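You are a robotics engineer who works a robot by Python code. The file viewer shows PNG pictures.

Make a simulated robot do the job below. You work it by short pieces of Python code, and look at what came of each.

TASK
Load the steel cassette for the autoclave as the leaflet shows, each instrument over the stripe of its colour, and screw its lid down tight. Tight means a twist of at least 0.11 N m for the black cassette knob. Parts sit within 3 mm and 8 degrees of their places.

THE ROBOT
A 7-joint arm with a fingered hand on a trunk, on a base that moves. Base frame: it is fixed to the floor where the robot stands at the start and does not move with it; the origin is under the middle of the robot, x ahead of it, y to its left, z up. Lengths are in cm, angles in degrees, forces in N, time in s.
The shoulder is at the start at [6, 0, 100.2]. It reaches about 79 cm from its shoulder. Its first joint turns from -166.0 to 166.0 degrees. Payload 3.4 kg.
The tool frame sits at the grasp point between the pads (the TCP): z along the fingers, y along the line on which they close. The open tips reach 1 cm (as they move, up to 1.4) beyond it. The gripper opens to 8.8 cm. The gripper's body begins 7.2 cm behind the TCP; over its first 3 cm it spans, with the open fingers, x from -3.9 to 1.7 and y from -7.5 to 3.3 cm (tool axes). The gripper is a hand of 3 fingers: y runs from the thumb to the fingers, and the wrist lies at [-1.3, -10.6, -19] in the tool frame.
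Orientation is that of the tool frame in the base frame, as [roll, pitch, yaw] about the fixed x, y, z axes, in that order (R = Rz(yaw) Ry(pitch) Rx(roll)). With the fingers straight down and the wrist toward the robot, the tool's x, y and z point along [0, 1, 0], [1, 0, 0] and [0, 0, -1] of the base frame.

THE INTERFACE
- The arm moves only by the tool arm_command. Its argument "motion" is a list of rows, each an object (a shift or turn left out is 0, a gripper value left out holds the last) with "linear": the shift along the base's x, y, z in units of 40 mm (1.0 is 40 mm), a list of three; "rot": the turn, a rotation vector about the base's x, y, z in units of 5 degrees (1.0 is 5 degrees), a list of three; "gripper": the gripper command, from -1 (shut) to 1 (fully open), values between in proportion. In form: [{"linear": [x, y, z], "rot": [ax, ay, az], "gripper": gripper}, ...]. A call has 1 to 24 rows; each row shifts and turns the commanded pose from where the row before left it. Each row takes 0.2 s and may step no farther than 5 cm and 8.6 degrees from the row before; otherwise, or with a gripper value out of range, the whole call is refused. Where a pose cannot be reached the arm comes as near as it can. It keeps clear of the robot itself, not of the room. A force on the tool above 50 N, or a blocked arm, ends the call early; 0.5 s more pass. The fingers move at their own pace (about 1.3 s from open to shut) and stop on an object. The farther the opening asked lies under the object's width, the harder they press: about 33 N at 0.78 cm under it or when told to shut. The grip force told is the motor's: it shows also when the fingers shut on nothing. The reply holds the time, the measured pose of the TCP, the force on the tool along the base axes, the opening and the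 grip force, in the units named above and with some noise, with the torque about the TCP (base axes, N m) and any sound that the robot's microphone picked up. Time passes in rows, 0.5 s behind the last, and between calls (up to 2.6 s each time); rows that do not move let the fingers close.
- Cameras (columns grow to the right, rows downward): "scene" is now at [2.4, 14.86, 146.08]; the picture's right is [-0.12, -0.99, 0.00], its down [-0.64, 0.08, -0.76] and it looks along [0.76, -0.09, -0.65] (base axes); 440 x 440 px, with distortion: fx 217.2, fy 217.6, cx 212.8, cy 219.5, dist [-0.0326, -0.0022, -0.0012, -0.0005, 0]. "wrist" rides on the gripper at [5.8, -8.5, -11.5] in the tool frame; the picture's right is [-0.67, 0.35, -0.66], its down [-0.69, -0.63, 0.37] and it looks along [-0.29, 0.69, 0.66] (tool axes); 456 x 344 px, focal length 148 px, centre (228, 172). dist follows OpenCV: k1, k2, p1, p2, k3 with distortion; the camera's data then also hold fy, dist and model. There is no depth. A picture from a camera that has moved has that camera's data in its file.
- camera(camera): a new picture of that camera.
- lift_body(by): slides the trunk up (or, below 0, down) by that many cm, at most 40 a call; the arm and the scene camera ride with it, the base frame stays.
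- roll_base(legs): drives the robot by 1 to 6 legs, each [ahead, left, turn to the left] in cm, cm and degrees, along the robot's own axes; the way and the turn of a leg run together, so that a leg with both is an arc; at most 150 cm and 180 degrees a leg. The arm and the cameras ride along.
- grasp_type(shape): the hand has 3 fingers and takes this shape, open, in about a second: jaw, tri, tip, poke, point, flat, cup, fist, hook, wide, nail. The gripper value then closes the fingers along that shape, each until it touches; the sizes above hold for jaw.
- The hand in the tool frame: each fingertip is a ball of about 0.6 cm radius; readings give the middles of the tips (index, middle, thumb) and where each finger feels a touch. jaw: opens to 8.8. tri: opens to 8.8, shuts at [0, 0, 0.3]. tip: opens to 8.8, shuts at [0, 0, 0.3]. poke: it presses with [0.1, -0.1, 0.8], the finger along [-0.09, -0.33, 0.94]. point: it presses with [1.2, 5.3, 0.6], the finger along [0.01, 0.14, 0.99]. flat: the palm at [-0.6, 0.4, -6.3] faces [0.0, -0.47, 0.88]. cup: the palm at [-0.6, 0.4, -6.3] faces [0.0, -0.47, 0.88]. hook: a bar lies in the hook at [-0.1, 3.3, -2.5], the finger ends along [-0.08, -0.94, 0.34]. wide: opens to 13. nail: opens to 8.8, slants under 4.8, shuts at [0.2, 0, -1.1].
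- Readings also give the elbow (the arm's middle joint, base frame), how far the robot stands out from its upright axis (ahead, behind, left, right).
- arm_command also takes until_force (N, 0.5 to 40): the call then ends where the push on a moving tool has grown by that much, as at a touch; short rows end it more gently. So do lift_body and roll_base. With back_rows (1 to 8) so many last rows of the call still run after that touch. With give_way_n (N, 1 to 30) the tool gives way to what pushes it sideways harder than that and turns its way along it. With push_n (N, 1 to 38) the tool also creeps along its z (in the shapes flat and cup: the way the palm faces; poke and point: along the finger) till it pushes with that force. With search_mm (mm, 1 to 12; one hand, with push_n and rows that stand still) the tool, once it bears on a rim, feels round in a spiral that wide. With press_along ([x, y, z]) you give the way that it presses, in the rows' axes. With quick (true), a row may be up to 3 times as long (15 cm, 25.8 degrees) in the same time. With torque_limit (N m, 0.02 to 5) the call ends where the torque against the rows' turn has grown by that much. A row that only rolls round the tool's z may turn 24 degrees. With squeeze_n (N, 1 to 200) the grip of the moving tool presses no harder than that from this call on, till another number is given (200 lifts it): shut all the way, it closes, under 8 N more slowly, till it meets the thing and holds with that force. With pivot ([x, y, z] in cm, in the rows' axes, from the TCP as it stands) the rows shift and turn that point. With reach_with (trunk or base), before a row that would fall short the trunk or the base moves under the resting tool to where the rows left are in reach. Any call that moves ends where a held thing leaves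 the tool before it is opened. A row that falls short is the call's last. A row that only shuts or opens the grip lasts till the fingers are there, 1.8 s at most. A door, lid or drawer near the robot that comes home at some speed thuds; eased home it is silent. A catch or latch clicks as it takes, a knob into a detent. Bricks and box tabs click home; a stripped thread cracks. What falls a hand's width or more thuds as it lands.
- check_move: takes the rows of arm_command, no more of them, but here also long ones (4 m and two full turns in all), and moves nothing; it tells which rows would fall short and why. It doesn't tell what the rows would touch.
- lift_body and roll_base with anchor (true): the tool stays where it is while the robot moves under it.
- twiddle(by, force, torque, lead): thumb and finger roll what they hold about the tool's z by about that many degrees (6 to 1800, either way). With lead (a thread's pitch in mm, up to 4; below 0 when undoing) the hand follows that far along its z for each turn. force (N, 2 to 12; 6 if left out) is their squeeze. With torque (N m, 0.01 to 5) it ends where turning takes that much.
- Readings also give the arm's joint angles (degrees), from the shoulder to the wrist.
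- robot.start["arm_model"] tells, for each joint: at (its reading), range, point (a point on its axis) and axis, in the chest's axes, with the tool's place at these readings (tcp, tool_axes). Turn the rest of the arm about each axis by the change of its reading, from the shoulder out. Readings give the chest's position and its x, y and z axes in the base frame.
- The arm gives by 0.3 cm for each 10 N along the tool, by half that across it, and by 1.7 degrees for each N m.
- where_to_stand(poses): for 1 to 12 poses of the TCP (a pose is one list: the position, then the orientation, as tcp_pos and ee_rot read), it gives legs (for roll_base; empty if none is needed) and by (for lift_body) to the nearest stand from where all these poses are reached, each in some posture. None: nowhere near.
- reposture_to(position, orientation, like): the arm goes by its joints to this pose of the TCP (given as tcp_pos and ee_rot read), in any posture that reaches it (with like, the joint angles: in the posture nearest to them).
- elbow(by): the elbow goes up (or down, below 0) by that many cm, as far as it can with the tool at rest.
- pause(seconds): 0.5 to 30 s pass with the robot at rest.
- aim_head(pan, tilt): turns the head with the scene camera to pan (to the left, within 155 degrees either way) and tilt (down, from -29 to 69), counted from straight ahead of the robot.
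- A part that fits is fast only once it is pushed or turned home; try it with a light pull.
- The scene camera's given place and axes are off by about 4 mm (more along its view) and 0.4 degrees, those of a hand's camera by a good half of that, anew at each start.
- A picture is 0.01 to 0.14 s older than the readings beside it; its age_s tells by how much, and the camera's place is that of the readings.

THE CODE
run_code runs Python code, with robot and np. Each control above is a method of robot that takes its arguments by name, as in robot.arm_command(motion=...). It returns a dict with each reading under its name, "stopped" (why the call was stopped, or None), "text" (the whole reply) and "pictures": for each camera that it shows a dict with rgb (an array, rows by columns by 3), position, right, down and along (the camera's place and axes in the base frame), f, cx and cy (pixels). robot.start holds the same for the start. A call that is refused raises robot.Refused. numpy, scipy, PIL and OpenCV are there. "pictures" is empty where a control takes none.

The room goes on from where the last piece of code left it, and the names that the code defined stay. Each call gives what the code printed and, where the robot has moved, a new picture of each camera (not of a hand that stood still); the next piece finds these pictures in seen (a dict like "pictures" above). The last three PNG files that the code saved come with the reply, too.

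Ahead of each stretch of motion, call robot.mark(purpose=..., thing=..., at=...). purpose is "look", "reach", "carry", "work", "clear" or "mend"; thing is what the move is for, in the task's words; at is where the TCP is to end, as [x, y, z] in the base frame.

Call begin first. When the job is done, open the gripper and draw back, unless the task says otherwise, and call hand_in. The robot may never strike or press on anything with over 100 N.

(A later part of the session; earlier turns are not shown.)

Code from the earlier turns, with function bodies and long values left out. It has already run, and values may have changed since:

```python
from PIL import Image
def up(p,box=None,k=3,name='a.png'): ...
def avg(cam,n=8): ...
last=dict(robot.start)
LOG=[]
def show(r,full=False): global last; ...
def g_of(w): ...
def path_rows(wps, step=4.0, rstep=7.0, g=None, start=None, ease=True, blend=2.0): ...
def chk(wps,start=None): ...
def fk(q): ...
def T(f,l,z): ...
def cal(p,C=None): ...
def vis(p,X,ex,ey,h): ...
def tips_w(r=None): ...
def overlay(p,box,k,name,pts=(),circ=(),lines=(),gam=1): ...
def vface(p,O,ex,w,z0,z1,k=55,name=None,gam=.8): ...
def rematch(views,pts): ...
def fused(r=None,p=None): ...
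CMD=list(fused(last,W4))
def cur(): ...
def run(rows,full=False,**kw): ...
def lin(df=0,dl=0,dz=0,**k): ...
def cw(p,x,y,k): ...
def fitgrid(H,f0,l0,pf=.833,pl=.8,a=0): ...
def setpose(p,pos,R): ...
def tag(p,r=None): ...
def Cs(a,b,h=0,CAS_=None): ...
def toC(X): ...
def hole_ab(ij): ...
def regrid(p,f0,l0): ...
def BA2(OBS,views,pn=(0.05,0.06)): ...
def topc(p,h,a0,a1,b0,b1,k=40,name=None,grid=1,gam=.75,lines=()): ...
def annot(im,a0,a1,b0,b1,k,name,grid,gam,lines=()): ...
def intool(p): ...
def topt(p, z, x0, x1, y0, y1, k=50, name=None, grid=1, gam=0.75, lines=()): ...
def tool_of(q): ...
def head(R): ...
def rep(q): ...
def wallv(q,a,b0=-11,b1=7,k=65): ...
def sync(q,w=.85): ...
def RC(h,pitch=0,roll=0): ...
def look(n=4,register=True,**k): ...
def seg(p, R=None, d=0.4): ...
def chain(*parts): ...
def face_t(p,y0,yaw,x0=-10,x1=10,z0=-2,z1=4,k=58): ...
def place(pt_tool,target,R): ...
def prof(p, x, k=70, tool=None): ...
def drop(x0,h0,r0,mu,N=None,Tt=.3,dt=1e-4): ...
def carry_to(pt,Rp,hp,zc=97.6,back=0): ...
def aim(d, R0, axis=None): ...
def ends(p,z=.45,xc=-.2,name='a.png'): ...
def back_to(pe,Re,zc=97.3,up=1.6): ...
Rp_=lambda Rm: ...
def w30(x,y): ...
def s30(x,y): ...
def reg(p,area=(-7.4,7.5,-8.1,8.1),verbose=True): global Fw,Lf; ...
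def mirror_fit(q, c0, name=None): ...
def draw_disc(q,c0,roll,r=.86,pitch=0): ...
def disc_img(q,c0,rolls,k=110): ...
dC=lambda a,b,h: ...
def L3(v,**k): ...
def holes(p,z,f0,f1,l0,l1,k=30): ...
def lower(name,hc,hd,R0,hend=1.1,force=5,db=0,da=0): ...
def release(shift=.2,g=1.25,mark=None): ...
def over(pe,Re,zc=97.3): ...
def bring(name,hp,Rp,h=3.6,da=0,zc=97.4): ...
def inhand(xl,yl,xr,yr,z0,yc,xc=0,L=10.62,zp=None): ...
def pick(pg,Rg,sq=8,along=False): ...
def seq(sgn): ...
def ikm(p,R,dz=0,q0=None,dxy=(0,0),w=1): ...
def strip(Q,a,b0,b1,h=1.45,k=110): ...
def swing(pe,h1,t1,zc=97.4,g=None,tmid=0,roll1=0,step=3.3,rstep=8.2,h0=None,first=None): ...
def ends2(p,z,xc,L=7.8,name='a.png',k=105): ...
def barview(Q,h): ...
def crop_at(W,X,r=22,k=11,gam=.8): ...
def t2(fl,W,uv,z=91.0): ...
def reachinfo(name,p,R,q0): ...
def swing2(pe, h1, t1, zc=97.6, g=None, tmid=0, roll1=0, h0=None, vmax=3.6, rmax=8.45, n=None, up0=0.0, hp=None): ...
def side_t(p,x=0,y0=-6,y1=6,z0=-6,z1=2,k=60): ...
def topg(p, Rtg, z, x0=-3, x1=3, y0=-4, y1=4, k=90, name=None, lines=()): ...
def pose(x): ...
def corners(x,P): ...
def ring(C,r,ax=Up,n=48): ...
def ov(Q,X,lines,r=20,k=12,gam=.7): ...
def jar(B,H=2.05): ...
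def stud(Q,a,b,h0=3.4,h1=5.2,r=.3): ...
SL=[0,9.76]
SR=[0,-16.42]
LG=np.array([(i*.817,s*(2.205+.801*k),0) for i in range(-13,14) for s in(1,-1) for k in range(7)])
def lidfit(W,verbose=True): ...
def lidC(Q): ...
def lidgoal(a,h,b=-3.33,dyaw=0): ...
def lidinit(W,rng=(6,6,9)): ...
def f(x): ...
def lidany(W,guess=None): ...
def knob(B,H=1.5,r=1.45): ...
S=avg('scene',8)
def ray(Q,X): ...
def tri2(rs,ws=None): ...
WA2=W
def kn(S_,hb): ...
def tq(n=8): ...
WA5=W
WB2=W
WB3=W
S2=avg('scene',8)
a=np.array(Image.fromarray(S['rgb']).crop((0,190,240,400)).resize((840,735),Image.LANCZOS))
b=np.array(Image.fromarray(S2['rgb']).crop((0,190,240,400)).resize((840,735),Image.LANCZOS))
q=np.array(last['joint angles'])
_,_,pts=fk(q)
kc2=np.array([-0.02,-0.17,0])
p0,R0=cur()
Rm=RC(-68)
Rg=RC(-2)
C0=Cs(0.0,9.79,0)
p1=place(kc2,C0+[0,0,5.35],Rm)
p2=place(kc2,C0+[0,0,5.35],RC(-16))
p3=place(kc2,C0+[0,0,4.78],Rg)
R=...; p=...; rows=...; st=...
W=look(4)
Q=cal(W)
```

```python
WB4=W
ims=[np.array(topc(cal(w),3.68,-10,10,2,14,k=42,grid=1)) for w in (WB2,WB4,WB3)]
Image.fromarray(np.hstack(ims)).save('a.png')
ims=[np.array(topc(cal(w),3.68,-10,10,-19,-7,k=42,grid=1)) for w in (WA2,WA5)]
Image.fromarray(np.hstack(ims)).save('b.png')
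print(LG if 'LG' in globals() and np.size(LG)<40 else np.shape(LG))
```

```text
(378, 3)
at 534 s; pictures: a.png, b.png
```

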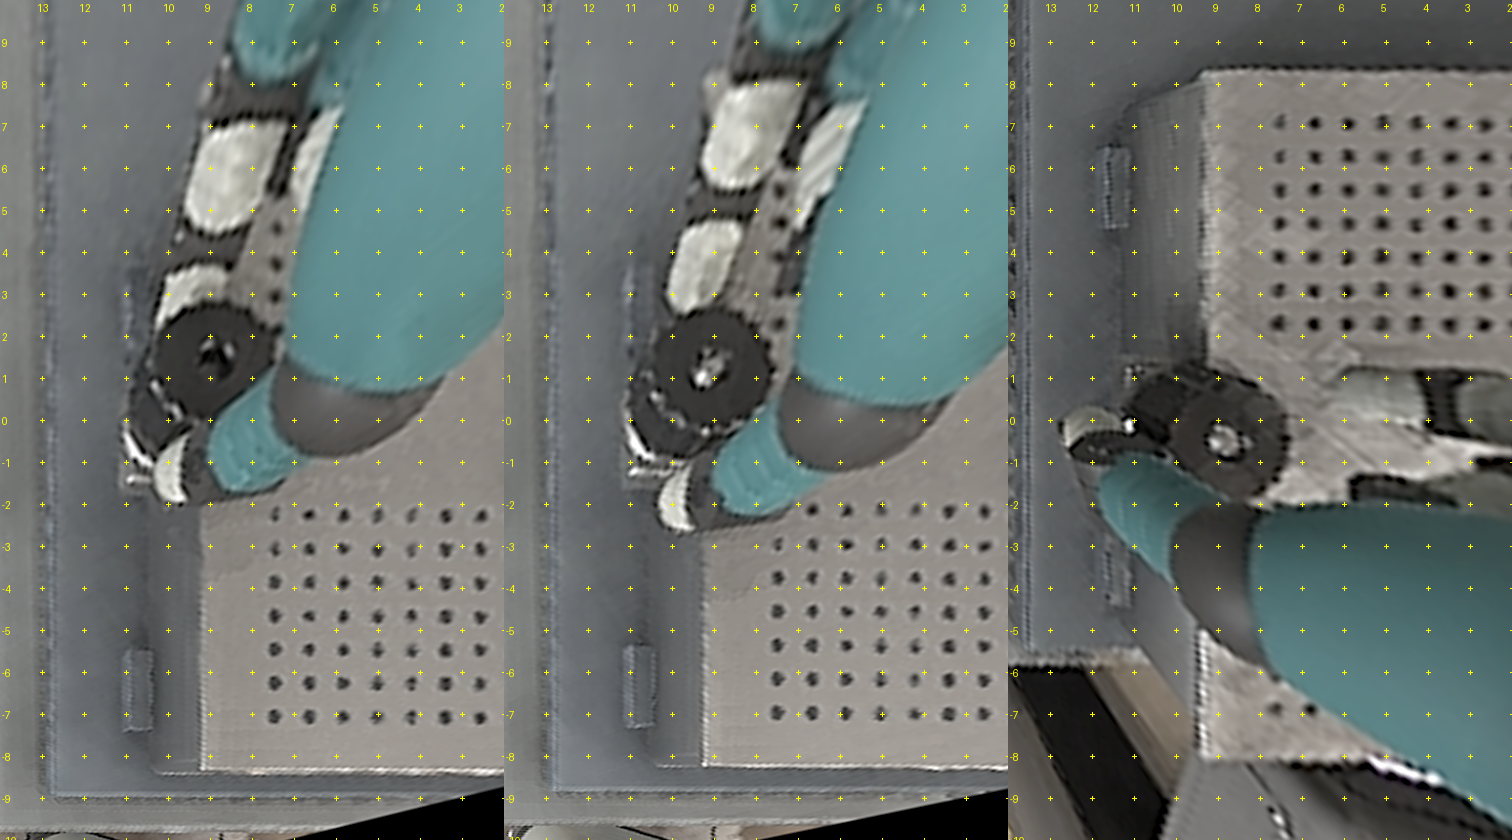

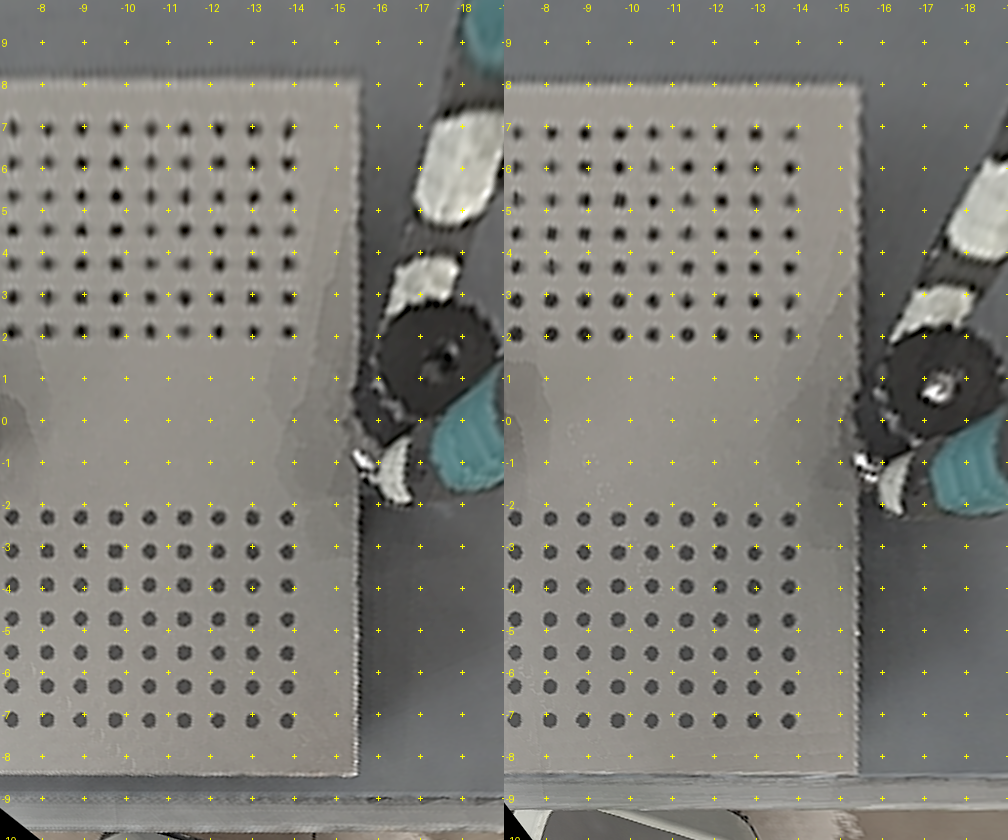

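```python
robot.mark(purpose='work',thing='second black cassette knob',at=[float(x) for x in Cs(.3,9.86,4.8)])
r=run([L3(dC(0,.12,0),gripper=g_of(3.0)),dict(gripper=-1)],squeeze_n=14,full=True)
tc=[t for t in r['touch'] if t is not None];mid=np.mean(tc,0);print(mid)
R_=fused()[1];piv=R_.apply([mid[0],mid[1],0])*[1,1,0];print(piv)
rows=[dict(rot=[0,0,-2.5/5])]*14
r=show(robot.arm_command(motion=rows,squeeze_n=14,torque_limit=0.15,pivot=[float(x) for x in piv]),True)
p,R=fused();CMD[0]=p;CMD[1]=R
W=look(4)
Q=cal(W);P_,R_=rep(Q)
Image.fromarray(ov(Q,Cs(*SL,5.0),kn([.1,9.86],3.6),r=32,k=13,gam=.7)).save('b.png')
```

```text
t: 536.2
tcp_pos: [45.07, 35.85, 94.84]
ee_rot: [-179.7, 0.2, 104.9]
wrist_force: [-0.7, 0.7, 0.1]
torque: [0.0, 0.0, -0.01]
width: 2.46
gripper_force: 6.3
shape: tip
fingertips: [[0.06, 1.61, 0.27], [-0.71, -0.33, -4.51], [-0.01, -2.04, 0.17]]
touch: [[-0.15, 1.22, 0.36], -, [-0.06, -1.52, 0.15]]
joint angles: [-52.4, 14.4, 11.8, 102.5, -43.4, 45.7, 74.5]
elbow: [23.24, 5.07, 124.68]
joints allow a turn about the tool's z of: [90.0, -30.0]
trunk travel left (down, up): [-47.6, 11.4]
robot x, y, heading: [11.8, -3.1, 0.0]
stands out: [37.5, 26.6, 43.6, 26.6]
chest position: [11.36, -2.8, 100.32]
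chest axes: [[1.0, 0.0, 0.0006], [0.0, 1.0, -0.0012], [-0.0006, 0.0012, 1.0]]
head pan, tilt: [-6.7, 40.4]
   FL [53.7  20.67 94.84] err [ 0.07  0.   -0.01] [-0.18  0.32 -0.02]
[-0.105 -0.15   0.255]
[-0.117899  -0.1400839  0.       ]
t: 539.8
tcp_pos: [45.08, 35.72, 94.83]
ee_rot: [179.8, 0.3, 77.2]
wrist_force: [-2.1, 0.0, -0.1]
torque: [-0.04, -0.03, 0.2]
width: 2.03
gripper_force: 13.7
shape: tip
fingertips: [[0.0, 1.45, 0.29], [-0.71, -0.27, -5.05], [-0.23, -1.93, 0.23]]
touch: [[-0.01, 1.17, 0.28], -, [-0.19, -1.46, 0.15]]
joint angles: [-59.5, 23.2, 9.0, 90.3, -44.3, 67.2, 98.5]
elbow: [23.89, 8.91, 122.77]
joints allow a turn about the tool's z of: [60.0, -60.0]
trunk travel left (down, up): [-47.6, 11.4]
robot x, y, heading: [11.8, -3.1, 0.0]
stands out: [37.5, 26.6, 48.7, 26.6]
chest position: [11.36, -2.79, 100.32]
chest axes: [[1.0, 0.0, 0.0006], [0.0, 1.0, -0.0014], [-0.0006, 0.0014, 1.0]]
head pan, tilt: [-6.7, 40.4]
stopped in row 12: the torque grew by the amount asked; the commanded pose is now the measured one
tool in C [0.29 9.75 4.78] head -29.76 tilt [ 0.04 -0.32] | cmd [0.3  9.8  4.79] -29.79
at 540 s; pictures: scene, wrist, b.png
```

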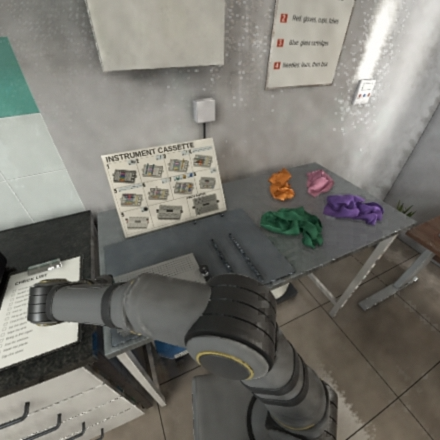

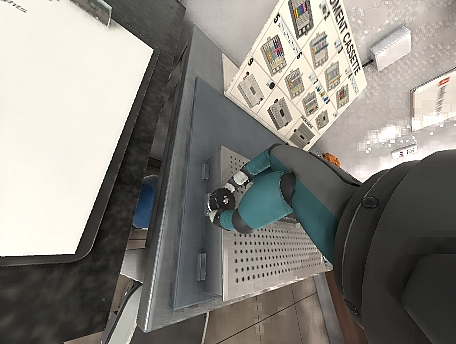

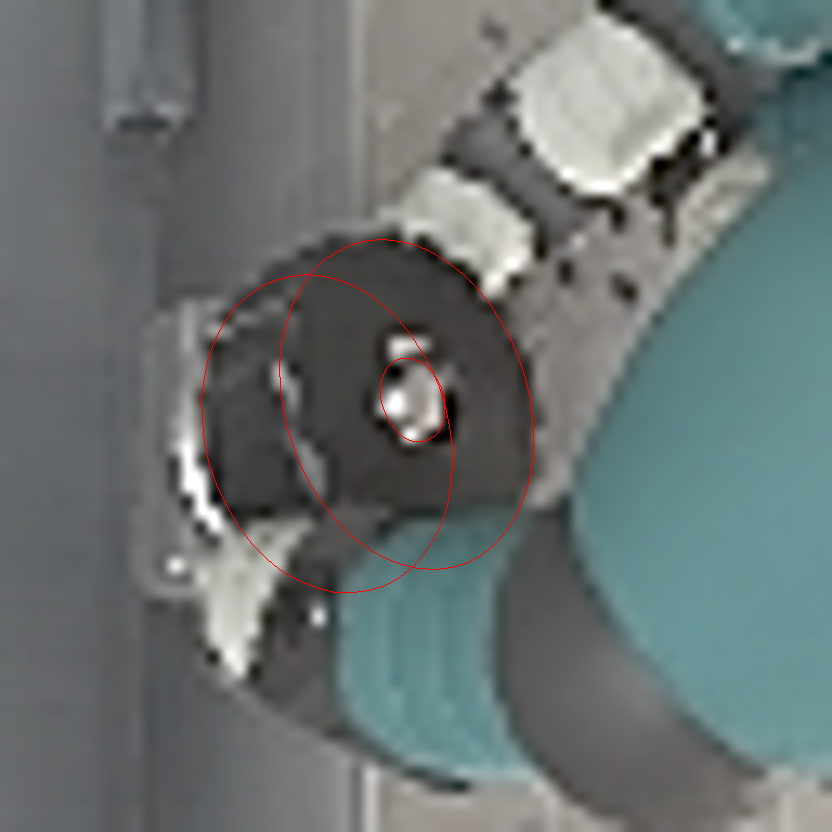

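```python
pe=T(42,9,107)
robot.mark(purpose='clear',thing='second black cassette knob',at=[float(x) for x in pe])
p0,R0=cur()
p1=p0+[0,0,3.2]
chk([(p1,R0),(p1+dC(-2,-2,4),RC(-20)),(pe,RC(0))])
rows=[dict(gripper=g_of(3.3)),L3([0,0,.8]),L3([0,0,2.4])]
r2=path_rows([(p1+dC(-2,-2,4),RC(-20)),(pe,RC(0))],step=3.6,rstep=7,g=1.0,start=(p1,R0))
r=run(rows+r2)
W=look(4);S3=avg('scene',8)
up(W,None,2.4,'a.png');up(S3,(60,130,330,400),4,'b.png')
Q=cal(W)
Image.fromarray(np.hstack([ov(Q,Cs(*s,4.4),[],r=20,k=14,gam=.7) for s in (SL,SR)])).save('c.png')
```

```text
every row is in reach
fingertips at the last pose, as now bent (base frame): [[38.7, 21.6, 106.7], [37.4, 20.4, 112.0], [35.6, 20.4, 106.8]]
t 543.8 stop None p [37.25, 21.18, 106.9] r [180.0, 0.2, 106.7] F [0.6, -0.5, -0.1] T [0.01, 0.0, 0.03] w 7.74 gf 0.2 
   tips [[0.01, 4.86, 0.23], [-0.72, -0.33, -4.01], [0.04, -5.05, 0.07]] q [-55.8, -27.8, 4.9, 122.2, -26.1, 60.0, 52.0] {"joints allow a turn about the tool's z of": [100.0, -170.0]}
   FL [ 41.9    9.02 106.94] err [-0.1   0.02 -0.06] [-0.1   0.   -0.22]
at 547 s; pictures: scene, wrist, a.png, b.png, c.png
```

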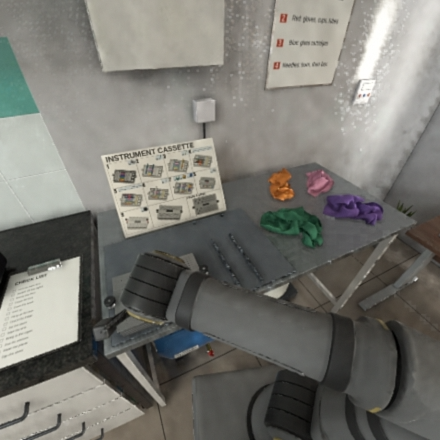

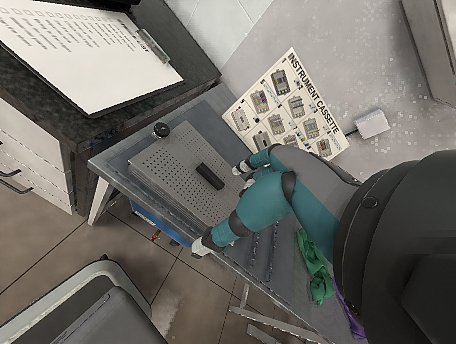

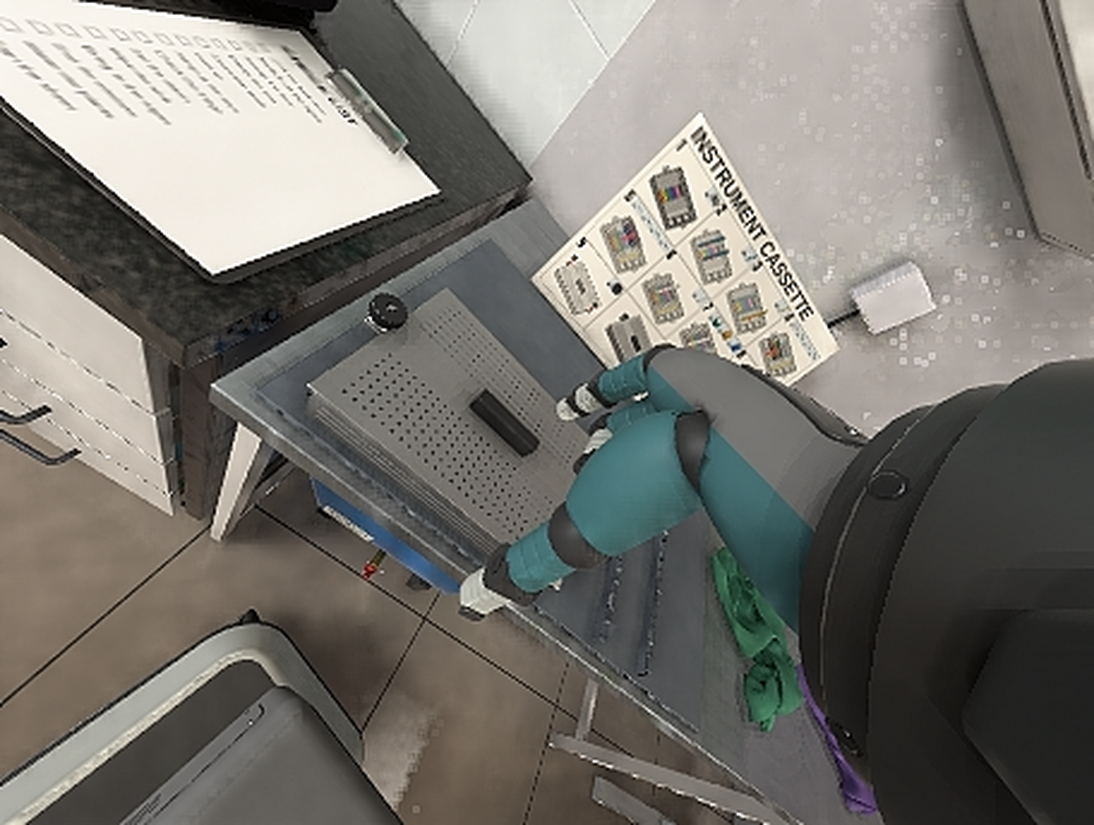

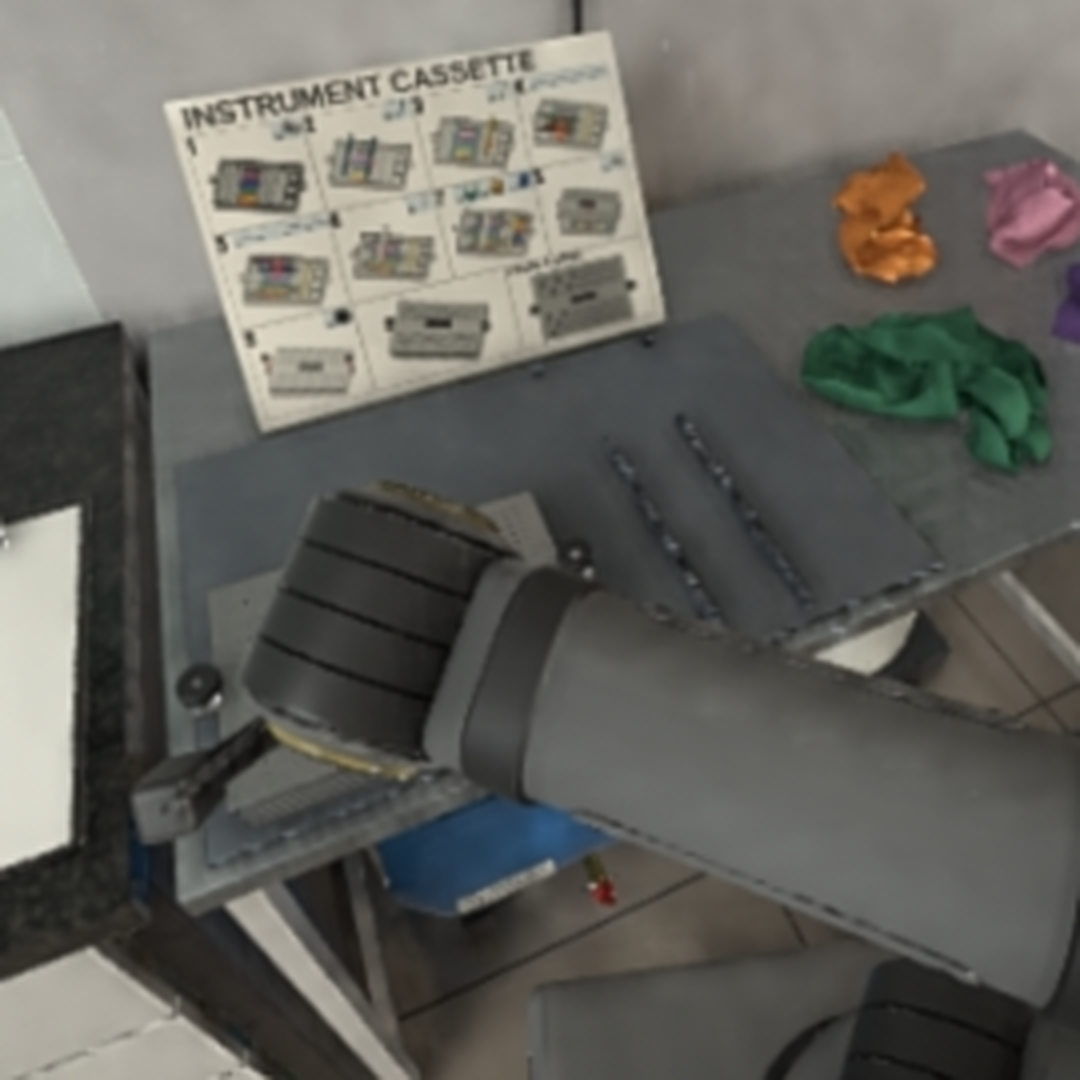

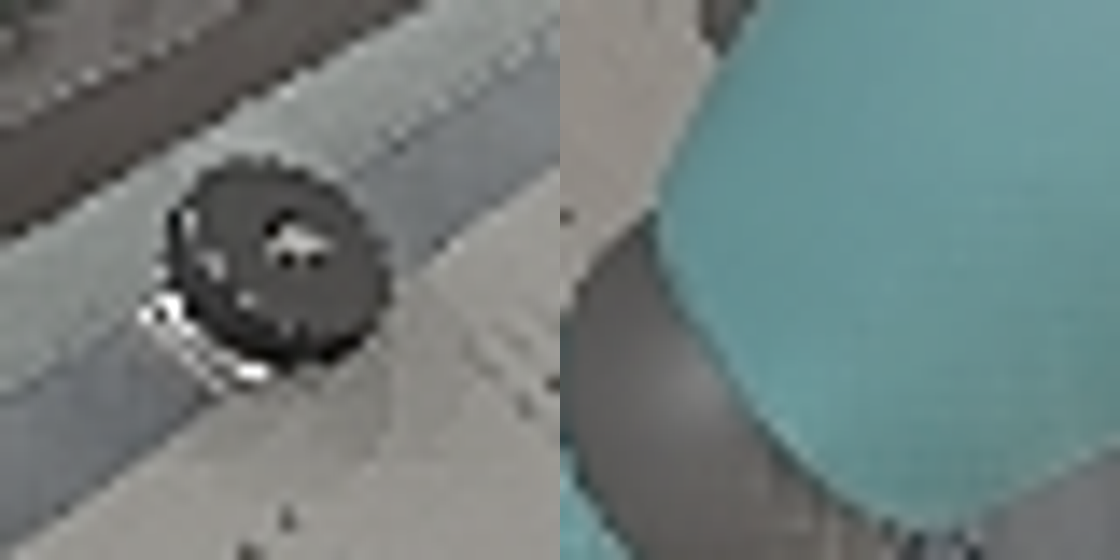

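```python
for q in LOG[-30:]:
    ks=[k for k in q if 'sound' in k.lower() or 'heard' in k.lower()]
    tx=q.get('text','')
    if ks or any(w in tx.lower() for w in ('crack','thud','sound','click')): print(q.get('t'),[(k,q[k]) for k in ks],[l for l in tx.split('\n') if any(w in l.lower() for w in ('crack','thud','sound','click'))])
print('last',last['t'],last['tcp_pos'],last['width'],last['wrist_force'])
S4=avg('scene',6);Q=cal(S4)
Image.fromarray(np.hstack([ov(Q,Cs(*s,4.4),kn(s,3.6),r=14,k=18,gam=.7) for s in (SL,SR)])).save('a.png')
Image.fromarray(np.hstack([ov(cal(w),Cs(*SR,4.4),kn(SR,3.6),r=14,k=18,gam=.7) for w in (WB2,WB4)])).save('b.png')
```

```text
last 543.8 [37.25, 21.18, 106.9] 7.74 [0.6, -0.5, -0.1]
at 550 s; pictures: a.png, b.png
```

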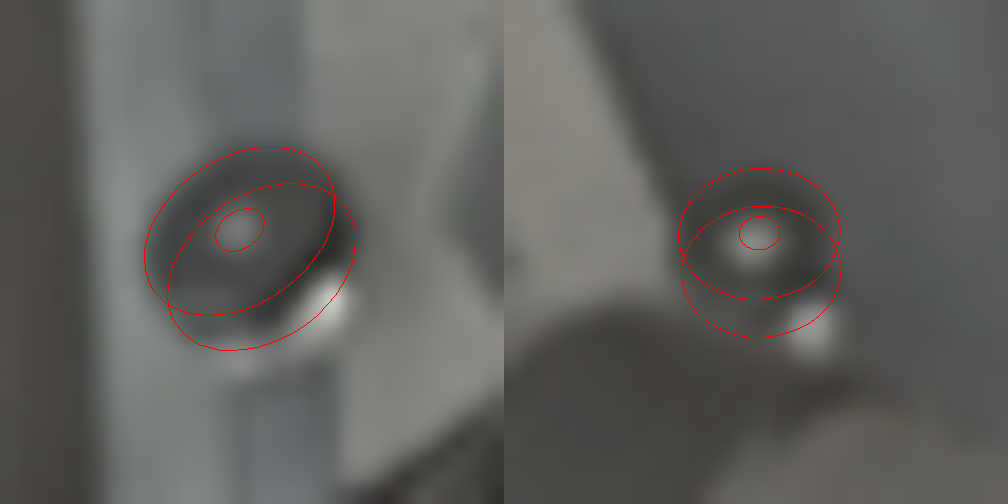

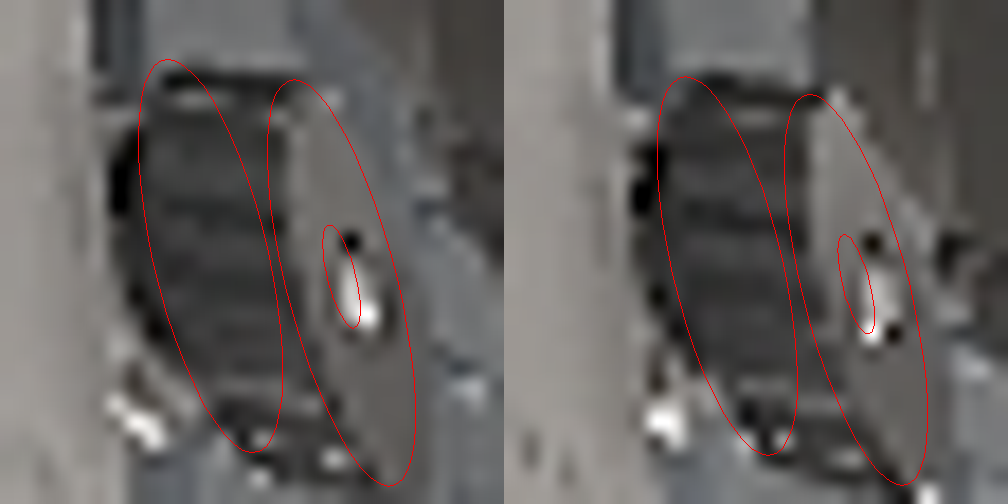

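Request:
hand_in()

```text
Handed in.
```

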